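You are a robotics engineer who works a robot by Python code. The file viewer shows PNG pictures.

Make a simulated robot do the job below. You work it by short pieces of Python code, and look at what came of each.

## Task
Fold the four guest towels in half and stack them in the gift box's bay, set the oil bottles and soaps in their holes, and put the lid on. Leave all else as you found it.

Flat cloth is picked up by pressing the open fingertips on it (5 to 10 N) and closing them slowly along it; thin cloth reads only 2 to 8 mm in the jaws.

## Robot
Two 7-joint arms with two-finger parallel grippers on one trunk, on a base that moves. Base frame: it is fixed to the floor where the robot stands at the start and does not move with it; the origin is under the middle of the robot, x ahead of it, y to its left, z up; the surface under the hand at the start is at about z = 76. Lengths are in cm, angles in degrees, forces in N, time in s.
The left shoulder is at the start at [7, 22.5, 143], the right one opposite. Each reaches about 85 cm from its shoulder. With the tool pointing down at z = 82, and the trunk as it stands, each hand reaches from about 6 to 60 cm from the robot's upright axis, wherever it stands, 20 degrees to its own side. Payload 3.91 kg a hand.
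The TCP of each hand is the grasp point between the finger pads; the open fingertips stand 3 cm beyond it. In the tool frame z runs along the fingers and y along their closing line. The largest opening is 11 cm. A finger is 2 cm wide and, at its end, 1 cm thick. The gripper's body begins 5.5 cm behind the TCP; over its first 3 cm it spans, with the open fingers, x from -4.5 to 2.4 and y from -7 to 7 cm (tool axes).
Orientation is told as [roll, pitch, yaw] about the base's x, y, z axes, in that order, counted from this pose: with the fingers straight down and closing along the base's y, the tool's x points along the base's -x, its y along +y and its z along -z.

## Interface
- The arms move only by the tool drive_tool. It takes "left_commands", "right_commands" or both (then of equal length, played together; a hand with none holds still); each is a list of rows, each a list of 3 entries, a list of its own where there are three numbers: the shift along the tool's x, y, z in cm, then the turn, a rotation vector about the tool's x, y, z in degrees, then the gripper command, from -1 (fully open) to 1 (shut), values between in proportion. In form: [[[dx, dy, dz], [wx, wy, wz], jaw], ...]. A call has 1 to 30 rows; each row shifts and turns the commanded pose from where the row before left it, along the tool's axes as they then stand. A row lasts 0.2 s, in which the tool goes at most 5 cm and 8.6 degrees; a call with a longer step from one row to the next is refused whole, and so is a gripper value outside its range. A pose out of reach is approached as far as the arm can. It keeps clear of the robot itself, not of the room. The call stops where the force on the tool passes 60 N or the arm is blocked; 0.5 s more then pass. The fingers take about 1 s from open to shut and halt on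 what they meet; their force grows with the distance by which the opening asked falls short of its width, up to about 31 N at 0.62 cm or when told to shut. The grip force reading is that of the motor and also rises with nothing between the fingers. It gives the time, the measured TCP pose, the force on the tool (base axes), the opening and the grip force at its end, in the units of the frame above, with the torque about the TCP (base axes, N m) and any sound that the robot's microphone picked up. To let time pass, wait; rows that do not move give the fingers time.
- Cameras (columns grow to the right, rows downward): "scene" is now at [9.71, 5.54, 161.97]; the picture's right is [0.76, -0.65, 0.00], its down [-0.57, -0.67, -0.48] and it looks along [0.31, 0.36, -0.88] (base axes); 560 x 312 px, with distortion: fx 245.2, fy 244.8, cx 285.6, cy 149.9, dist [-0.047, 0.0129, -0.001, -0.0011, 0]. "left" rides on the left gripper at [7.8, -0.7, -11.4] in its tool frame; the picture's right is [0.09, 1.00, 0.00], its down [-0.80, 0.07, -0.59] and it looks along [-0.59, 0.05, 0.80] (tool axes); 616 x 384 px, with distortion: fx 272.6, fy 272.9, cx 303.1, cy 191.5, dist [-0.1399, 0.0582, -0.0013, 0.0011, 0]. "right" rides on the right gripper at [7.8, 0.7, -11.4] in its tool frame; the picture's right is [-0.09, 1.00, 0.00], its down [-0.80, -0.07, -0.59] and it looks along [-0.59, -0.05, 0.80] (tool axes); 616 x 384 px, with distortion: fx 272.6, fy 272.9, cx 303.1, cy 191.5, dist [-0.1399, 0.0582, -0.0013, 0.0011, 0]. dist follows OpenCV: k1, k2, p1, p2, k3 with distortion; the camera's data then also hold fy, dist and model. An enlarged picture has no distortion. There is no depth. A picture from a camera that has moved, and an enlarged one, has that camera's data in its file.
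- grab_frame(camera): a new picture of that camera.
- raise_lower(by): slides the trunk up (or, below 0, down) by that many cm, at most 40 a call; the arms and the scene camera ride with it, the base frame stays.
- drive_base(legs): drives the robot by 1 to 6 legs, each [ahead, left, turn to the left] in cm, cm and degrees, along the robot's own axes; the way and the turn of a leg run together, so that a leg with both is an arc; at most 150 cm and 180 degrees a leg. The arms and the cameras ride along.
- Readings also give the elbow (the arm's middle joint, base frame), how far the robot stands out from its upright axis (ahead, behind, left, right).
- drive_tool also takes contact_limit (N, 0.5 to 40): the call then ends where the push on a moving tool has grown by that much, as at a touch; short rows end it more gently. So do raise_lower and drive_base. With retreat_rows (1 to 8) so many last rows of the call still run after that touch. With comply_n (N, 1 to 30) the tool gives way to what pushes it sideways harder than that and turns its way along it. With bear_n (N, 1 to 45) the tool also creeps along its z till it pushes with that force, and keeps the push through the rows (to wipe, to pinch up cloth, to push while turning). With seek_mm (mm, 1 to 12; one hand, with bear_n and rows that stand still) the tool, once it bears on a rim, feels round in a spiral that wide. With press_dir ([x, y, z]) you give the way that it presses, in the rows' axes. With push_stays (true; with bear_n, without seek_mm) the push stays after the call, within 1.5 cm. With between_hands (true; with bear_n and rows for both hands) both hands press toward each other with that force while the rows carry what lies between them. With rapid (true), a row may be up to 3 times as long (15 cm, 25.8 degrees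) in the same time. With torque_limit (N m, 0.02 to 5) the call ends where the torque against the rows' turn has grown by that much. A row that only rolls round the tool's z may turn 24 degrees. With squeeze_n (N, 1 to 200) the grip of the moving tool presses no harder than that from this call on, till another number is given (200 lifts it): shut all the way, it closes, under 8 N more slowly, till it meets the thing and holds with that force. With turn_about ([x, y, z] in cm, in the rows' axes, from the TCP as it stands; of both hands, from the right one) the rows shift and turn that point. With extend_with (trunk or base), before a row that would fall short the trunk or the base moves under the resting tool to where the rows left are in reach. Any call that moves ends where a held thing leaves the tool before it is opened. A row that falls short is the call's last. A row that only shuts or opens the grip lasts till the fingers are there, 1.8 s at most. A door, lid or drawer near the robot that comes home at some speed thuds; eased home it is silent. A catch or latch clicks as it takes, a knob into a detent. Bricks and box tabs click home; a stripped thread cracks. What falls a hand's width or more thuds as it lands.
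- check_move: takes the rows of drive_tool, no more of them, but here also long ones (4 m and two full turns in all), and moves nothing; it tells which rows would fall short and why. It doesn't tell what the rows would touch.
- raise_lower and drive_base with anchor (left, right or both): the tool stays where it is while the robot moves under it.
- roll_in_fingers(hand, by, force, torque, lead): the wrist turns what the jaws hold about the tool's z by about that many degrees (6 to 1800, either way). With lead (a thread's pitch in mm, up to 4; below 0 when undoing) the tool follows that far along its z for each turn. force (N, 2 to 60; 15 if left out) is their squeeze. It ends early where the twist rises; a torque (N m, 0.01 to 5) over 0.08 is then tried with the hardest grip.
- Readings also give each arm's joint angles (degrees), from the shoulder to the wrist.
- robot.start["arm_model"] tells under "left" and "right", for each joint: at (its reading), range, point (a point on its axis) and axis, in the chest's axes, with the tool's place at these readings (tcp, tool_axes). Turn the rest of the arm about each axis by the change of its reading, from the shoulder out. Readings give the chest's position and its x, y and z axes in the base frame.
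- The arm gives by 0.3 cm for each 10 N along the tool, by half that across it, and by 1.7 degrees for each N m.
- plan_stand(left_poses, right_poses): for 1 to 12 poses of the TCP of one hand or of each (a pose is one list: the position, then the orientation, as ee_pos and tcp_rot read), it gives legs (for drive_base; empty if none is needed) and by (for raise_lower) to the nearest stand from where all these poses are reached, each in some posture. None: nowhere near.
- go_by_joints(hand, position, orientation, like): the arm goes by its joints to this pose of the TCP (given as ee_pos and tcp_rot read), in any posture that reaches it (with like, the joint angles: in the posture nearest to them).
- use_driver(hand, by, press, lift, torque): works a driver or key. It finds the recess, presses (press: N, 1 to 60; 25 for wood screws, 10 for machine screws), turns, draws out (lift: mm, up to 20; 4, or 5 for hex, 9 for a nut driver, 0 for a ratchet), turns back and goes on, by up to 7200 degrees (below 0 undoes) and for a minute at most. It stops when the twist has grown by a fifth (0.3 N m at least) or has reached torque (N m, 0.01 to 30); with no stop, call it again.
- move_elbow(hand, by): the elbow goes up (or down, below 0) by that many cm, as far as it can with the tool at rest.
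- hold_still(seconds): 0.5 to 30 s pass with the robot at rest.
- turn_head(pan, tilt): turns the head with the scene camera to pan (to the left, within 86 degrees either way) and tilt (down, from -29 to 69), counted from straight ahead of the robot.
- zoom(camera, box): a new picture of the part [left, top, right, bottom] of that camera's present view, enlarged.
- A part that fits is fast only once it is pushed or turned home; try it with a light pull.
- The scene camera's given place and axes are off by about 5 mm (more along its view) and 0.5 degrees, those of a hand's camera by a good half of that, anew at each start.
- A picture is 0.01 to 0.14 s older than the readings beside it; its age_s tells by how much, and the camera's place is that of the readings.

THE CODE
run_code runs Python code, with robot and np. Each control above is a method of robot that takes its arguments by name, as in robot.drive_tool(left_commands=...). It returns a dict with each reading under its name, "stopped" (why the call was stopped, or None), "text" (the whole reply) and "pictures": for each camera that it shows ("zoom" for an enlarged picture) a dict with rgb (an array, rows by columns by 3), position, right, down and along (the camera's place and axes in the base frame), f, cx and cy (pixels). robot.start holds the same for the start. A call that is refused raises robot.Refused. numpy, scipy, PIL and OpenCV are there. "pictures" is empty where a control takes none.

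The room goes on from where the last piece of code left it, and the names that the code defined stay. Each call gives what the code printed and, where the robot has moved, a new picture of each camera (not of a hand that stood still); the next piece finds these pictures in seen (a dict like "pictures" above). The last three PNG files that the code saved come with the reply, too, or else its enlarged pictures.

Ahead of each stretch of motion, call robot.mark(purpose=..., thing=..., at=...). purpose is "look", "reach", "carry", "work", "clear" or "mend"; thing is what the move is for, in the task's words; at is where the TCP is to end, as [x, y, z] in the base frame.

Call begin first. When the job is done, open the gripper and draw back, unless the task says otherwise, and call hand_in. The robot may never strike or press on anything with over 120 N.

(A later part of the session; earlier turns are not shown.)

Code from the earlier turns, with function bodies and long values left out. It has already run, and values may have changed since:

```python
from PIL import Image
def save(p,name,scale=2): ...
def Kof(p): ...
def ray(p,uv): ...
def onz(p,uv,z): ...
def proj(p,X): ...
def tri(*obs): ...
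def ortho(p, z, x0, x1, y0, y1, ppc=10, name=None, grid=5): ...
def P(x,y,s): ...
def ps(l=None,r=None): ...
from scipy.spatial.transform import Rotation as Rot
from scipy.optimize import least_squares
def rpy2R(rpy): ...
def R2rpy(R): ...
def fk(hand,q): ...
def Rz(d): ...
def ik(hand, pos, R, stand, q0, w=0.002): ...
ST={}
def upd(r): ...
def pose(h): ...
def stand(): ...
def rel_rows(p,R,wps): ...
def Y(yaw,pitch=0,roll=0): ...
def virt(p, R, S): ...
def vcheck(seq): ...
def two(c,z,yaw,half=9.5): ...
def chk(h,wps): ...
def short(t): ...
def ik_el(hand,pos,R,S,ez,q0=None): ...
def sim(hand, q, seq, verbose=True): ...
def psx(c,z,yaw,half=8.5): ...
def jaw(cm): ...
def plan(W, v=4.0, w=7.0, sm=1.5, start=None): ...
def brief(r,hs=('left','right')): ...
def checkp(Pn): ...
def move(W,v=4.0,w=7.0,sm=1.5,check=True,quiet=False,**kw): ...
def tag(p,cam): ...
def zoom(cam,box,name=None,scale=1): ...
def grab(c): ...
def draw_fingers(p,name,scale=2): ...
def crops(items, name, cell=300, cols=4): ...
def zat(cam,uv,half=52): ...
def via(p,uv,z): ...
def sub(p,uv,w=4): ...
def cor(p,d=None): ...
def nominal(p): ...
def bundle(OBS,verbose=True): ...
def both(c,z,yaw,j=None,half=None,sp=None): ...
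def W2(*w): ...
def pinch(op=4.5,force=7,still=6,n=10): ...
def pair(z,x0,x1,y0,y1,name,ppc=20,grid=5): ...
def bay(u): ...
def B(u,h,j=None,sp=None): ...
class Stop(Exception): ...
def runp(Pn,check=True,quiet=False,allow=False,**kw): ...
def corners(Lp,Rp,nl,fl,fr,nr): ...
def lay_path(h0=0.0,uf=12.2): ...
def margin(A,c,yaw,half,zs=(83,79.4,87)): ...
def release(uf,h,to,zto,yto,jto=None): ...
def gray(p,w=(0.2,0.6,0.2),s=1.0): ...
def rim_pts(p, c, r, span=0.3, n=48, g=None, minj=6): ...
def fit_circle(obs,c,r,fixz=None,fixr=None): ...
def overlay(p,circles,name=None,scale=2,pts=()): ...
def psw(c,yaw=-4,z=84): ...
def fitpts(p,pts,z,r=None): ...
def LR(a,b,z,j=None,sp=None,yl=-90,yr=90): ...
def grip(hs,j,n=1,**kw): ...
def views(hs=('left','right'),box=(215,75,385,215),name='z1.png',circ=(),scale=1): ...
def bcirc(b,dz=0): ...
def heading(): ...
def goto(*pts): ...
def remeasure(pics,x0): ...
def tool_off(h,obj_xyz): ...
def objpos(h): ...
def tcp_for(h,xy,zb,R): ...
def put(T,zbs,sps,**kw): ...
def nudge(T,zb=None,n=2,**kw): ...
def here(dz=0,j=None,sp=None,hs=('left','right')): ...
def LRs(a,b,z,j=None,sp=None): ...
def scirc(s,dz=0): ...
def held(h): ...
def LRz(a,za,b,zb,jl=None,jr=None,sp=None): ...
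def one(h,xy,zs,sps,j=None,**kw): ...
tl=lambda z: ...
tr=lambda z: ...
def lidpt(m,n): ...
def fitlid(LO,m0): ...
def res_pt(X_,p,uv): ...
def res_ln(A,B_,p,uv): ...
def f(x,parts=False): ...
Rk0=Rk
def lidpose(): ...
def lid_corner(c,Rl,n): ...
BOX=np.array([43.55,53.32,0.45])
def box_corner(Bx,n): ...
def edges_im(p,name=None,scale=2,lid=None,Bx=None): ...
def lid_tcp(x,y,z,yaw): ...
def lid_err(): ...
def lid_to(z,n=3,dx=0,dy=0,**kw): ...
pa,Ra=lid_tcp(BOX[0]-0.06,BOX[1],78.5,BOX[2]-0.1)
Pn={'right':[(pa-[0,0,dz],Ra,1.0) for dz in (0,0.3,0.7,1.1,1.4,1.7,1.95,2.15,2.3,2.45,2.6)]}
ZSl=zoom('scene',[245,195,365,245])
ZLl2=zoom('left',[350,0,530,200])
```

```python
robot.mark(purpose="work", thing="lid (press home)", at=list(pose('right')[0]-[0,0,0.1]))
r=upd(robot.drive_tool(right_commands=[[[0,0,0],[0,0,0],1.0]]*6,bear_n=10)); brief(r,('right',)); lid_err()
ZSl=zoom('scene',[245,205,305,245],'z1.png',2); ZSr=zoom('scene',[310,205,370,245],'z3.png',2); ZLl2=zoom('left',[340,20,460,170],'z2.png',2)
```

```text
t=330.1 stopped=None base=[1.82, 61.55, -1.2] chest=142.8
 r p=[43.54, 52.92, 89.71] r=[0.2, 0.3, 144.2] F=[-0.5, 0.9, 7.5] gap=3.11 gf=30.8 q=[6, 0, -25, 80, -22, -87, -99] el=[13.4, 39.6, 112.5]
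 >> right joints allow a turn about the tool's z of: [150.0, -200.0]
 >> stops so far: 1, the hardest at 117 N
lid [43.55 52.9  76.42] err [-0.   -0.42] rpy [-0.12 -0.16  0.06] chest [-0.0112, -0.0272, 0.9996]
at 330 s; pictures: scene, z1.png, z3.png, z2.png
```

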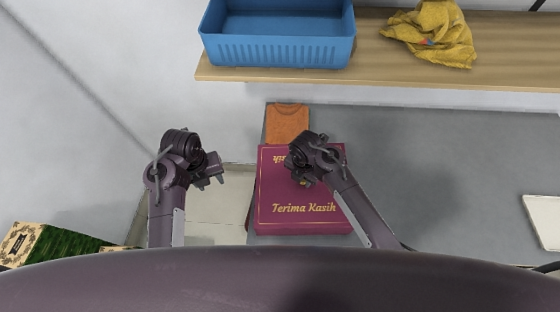

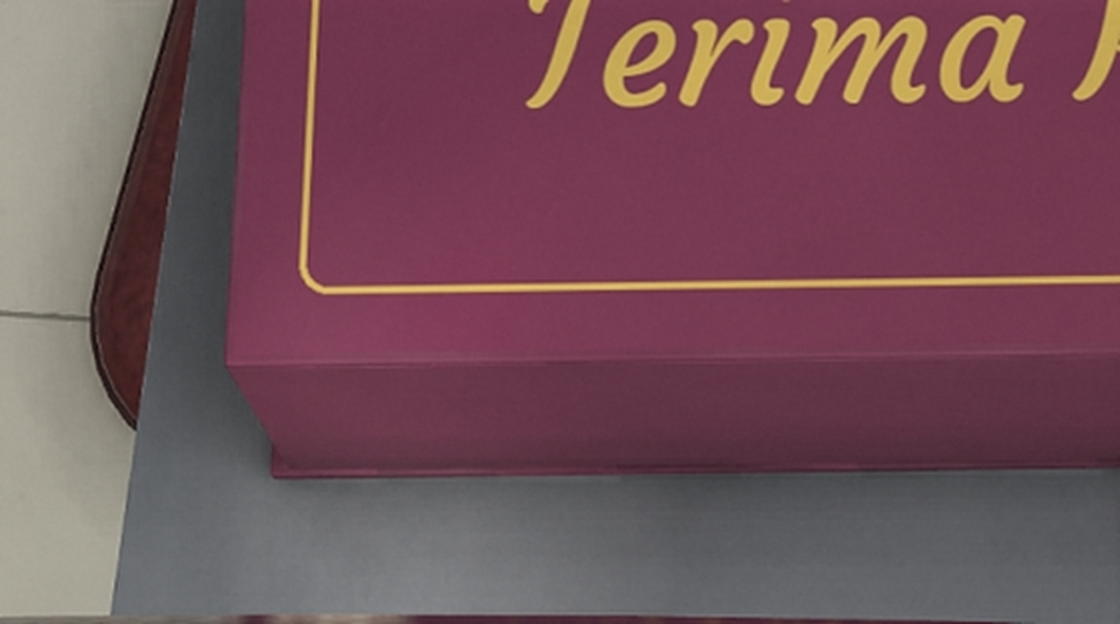

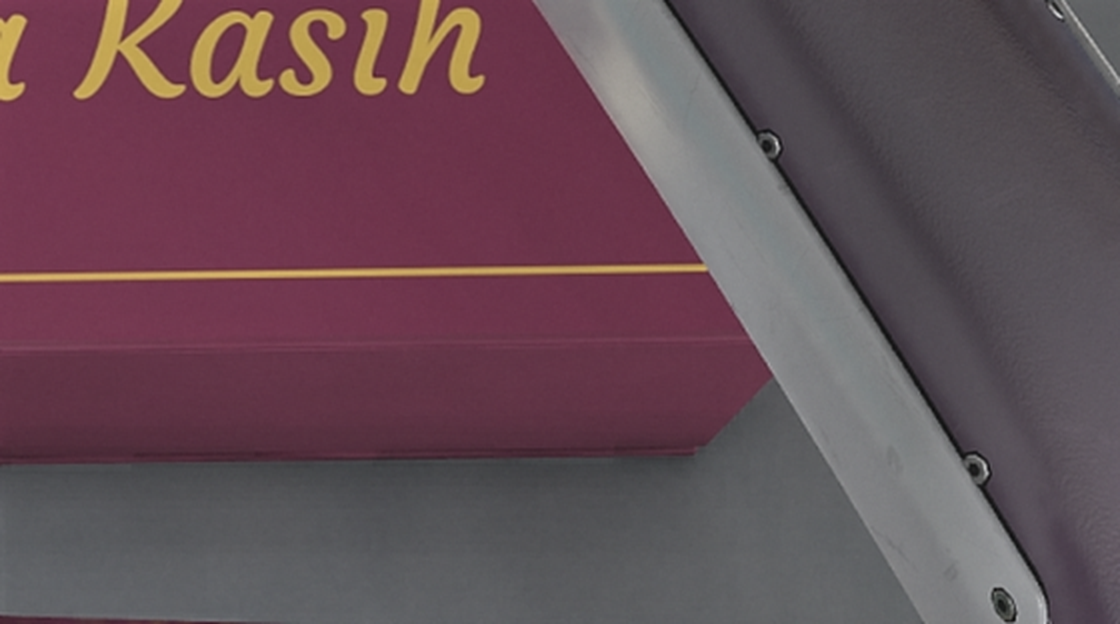

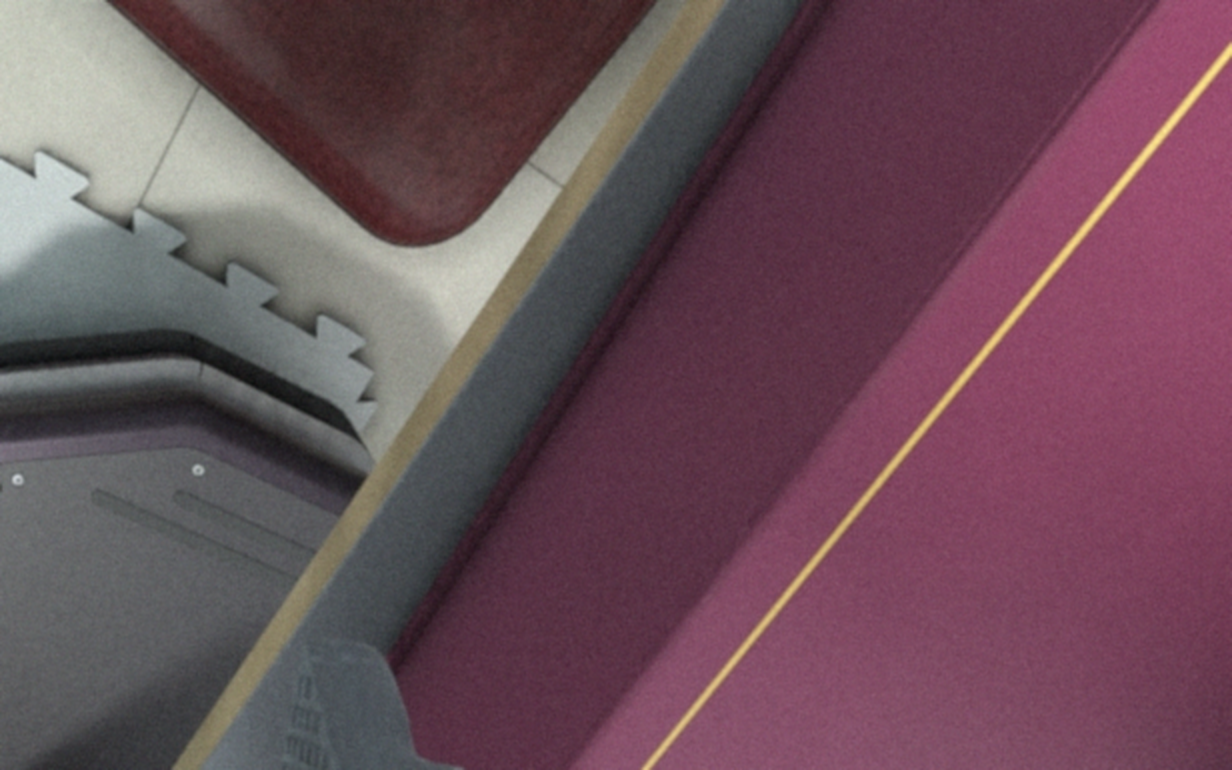

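```python
robot.mark(purpose="clear", thing="lid", at=[36,34,100])
r=grip(('right',),jaw(6.0),n=2)
p,R=pose('right')
r=move({'right':[(p+[0,0,5.5],R,None,1.5),(np.array([41,46,99.5]),R,jaw(9),2.8),(np.array([38,34,100]),Rz(-15)@R,-1.0,3.2)]},sm=1.5)
ZEnd=zoom('scene',[215,90,395,245],'z1.png',2)
SE=grab('scene'); save(SE,'z2.png',2)
print(tri((cor(ZEnd),proj(cor(ZEnd),[43.55,52.9,89])[0]),(cor(SE),proj(cor(SE),[43.55,52.9,89])[0])))
edges_im(ZEnd,'z3.png',lid=(np.array([43.55,52.95,76.4]),Rz(0.1)));
```

```text
t=332.3 stopped=None base=[1.97, 61.56, -1.4] chest=142.7
 r p=[43.38, 51.98, 89.83] r=[0.1, 1.0, 143.7] F=[2.0, -0.3, 0.9] gap=5.99 gf=0.2 q=[5, 1, -25, 83, -22, -87, -98] el=[12.7, 38.8, 112.4]
 >> right joints allow a turn about the tool's z of: [170.0, -200.0]
 >> stops so far: 1, the hardest at 117 N
t=335.1 stopped=None base=[1.58, 61.16, -1.6] chest=142.7
 r p=[38.11, 34.81, 99.39] r=[0.5, 0.2, 129.2] F=[1.6, -1.4, 0.8] gap=10.88 gf=0.0 q=[-12, -6, 7, 115, -28, -104, -112] el=[4.2, 41.5, 112.5]
 >> right joints allow a turn about the tool's z of: [90.0, -40.0]
 >> stops so far: 1, the hardest at 117 N
(array([  8.78,  56.23, 170.23]), [0.0, 0.0])
at 335 s; pictures: scene, right, left, z1.png, z2.png, z3.png
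```

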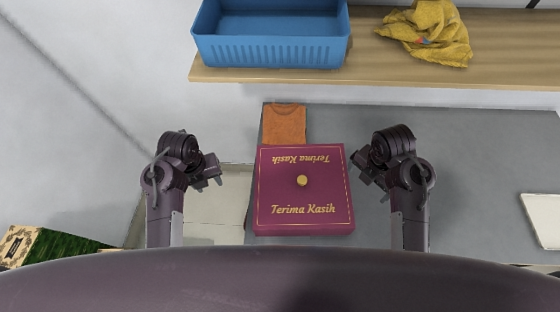

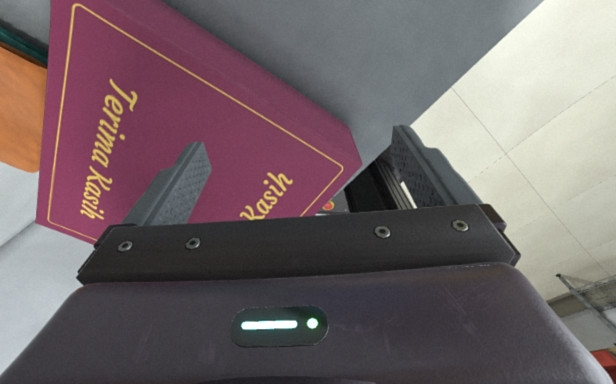

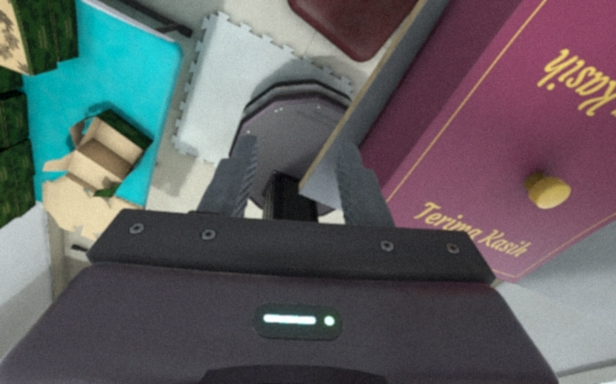

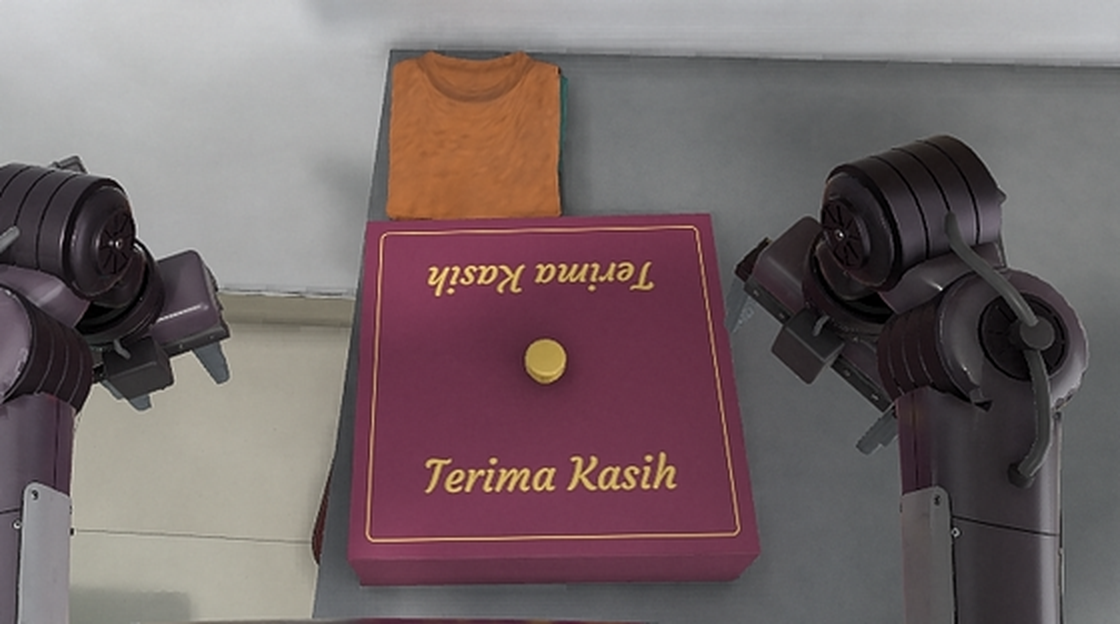

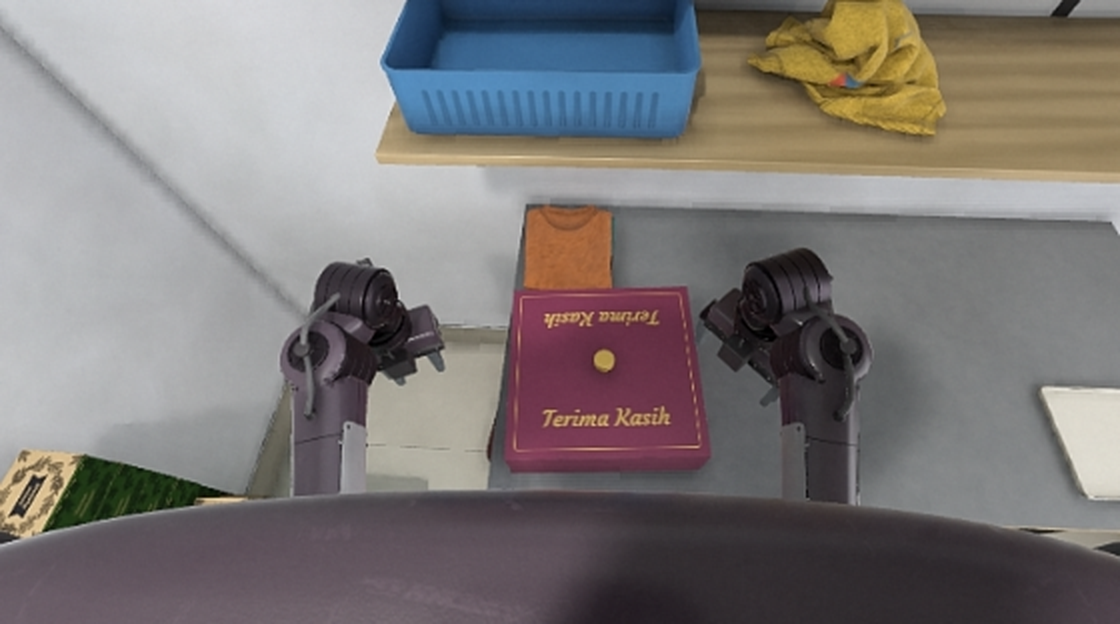

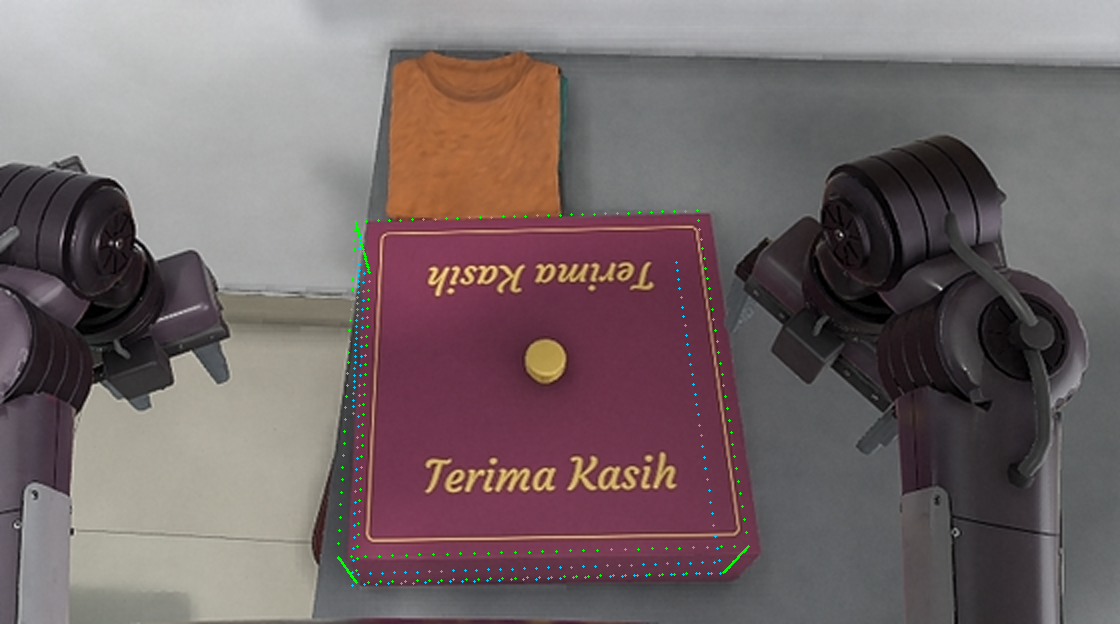

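```python
Re=grab('right'); Le=grab('left')
Z1=zoom('scene',[245,205,365,245],'z1.png',2); Z2=zoom('right',[130,0,380,190],'z2.png',2); Z3=zoom('left',[330,0,480,200],'z3.png',2)
FO_=[('tFL',ZEnd,P(366,222,2)),('tFR',ZEnd,P(709,213,2)),('tNR',ZEnd,P(760,553,2)),('tNL',ZEnd,P(348,560,2)),('tNR',Re,(362,163)),('tFL',Re,(36,221)),('tNR',Le,(516,283))]
def f(x):
    Rl=Rot.from_euler('xyz',x[3:],degrees=True).as_matrix()
    return np.concatenate([res_pt(lid_corner(x[:3],Rl,n),cor(p),uv) for n,p,uv in FO_])
s=least_squares(f,[43.5,52,76.4,0,0,0],loss='soft_l1',f_scale=0.15); print(s.x,s.fun.round(2))
```

```text
[43.4  51.94 76.29 -0.64 -0.04 -0.44] [ 0.09  0.03 -0.02 -0.04 -0.03 -0.24  0.02 -0.18  0.17  0.05  0.17  0.08 -0.33 -0.08]
at 335 s; pictures: z1.png, z2.png, z3.png
```

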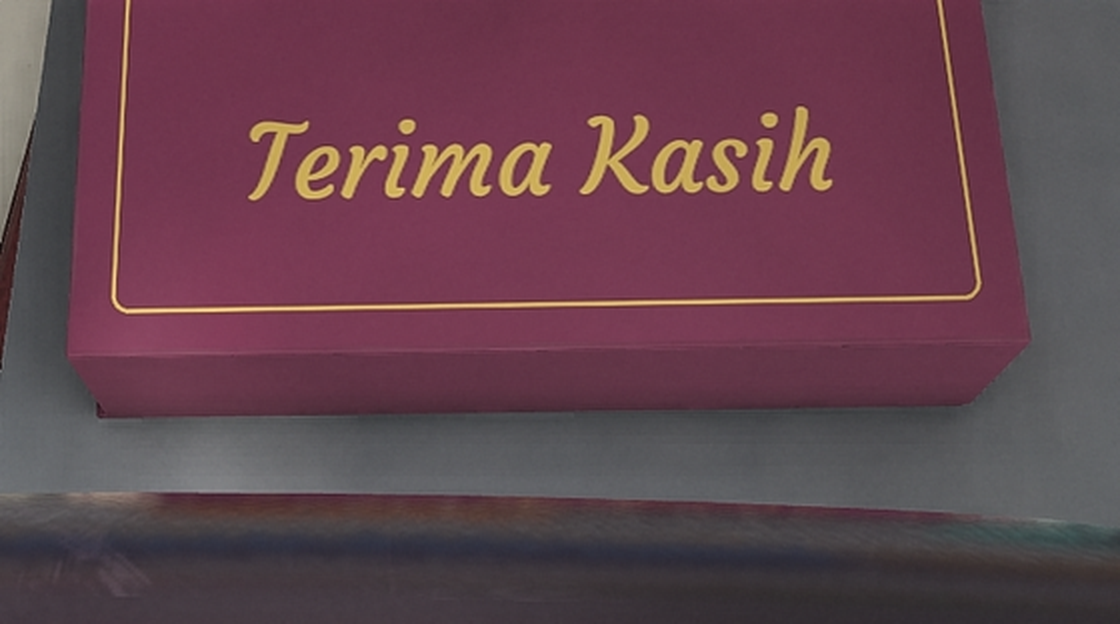

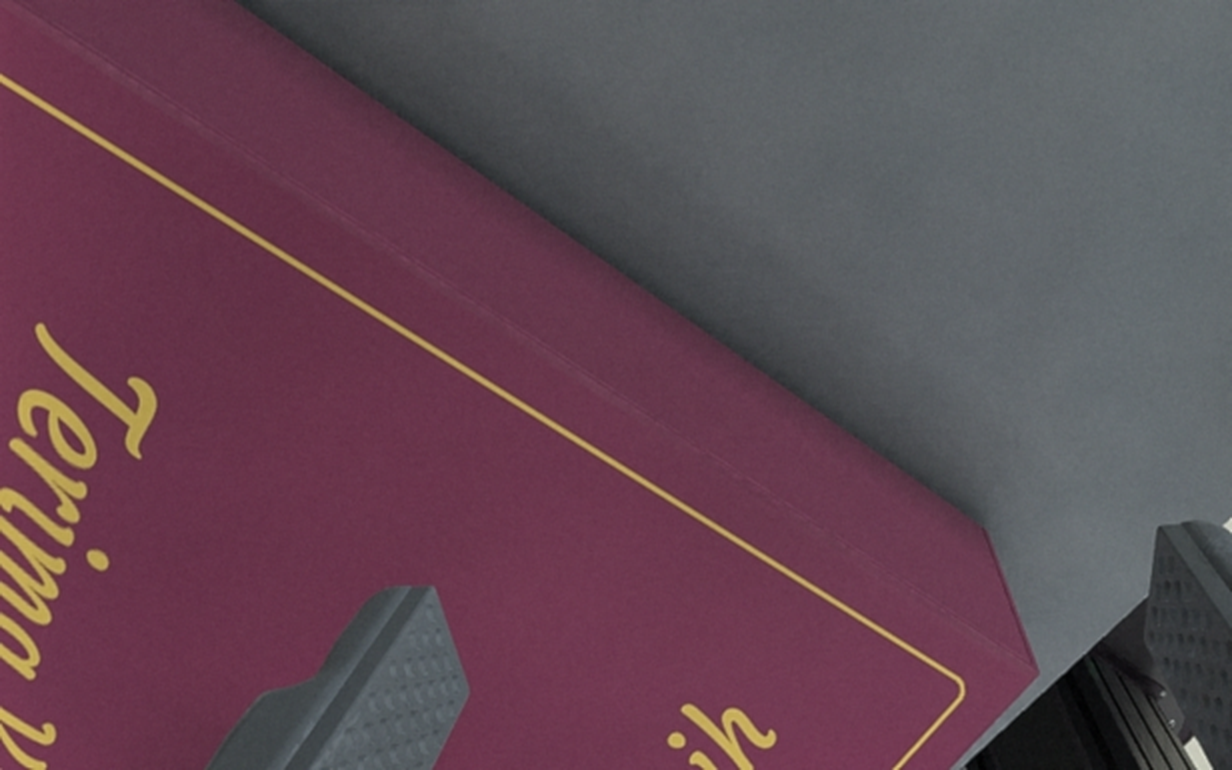

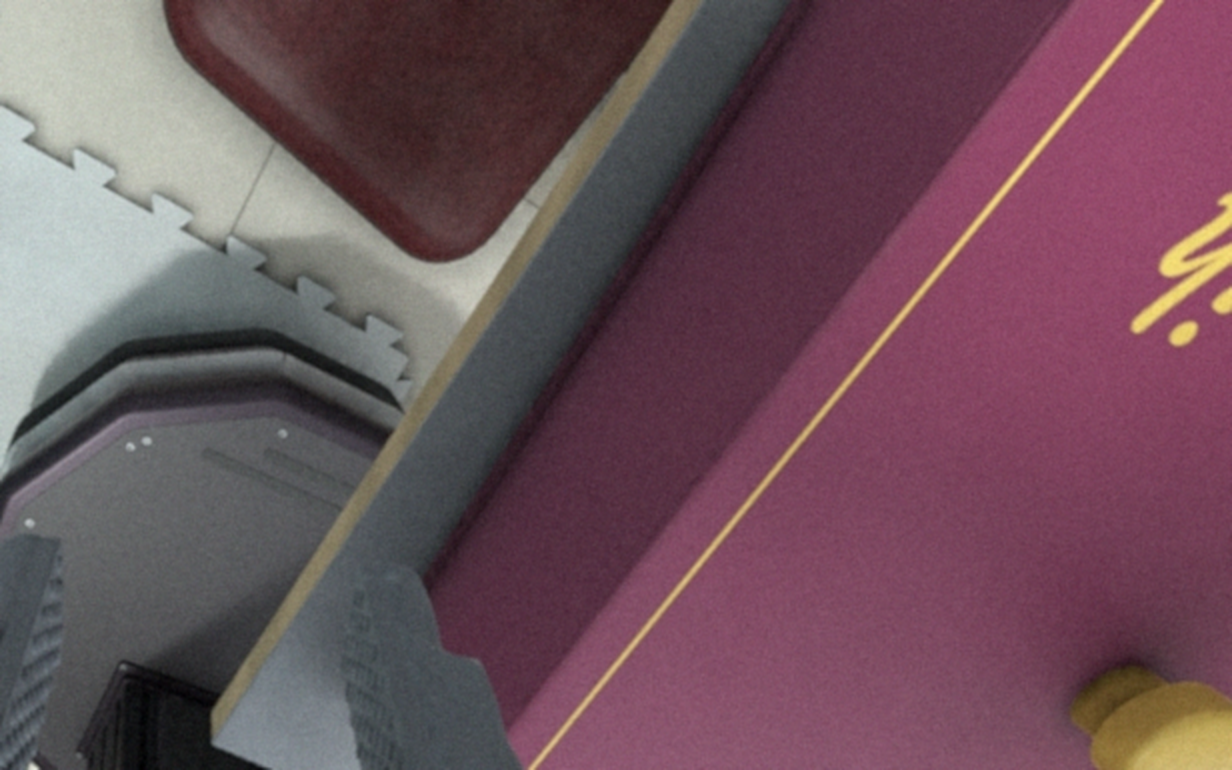

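Request:
hand_in()

```text
Handed in.
```

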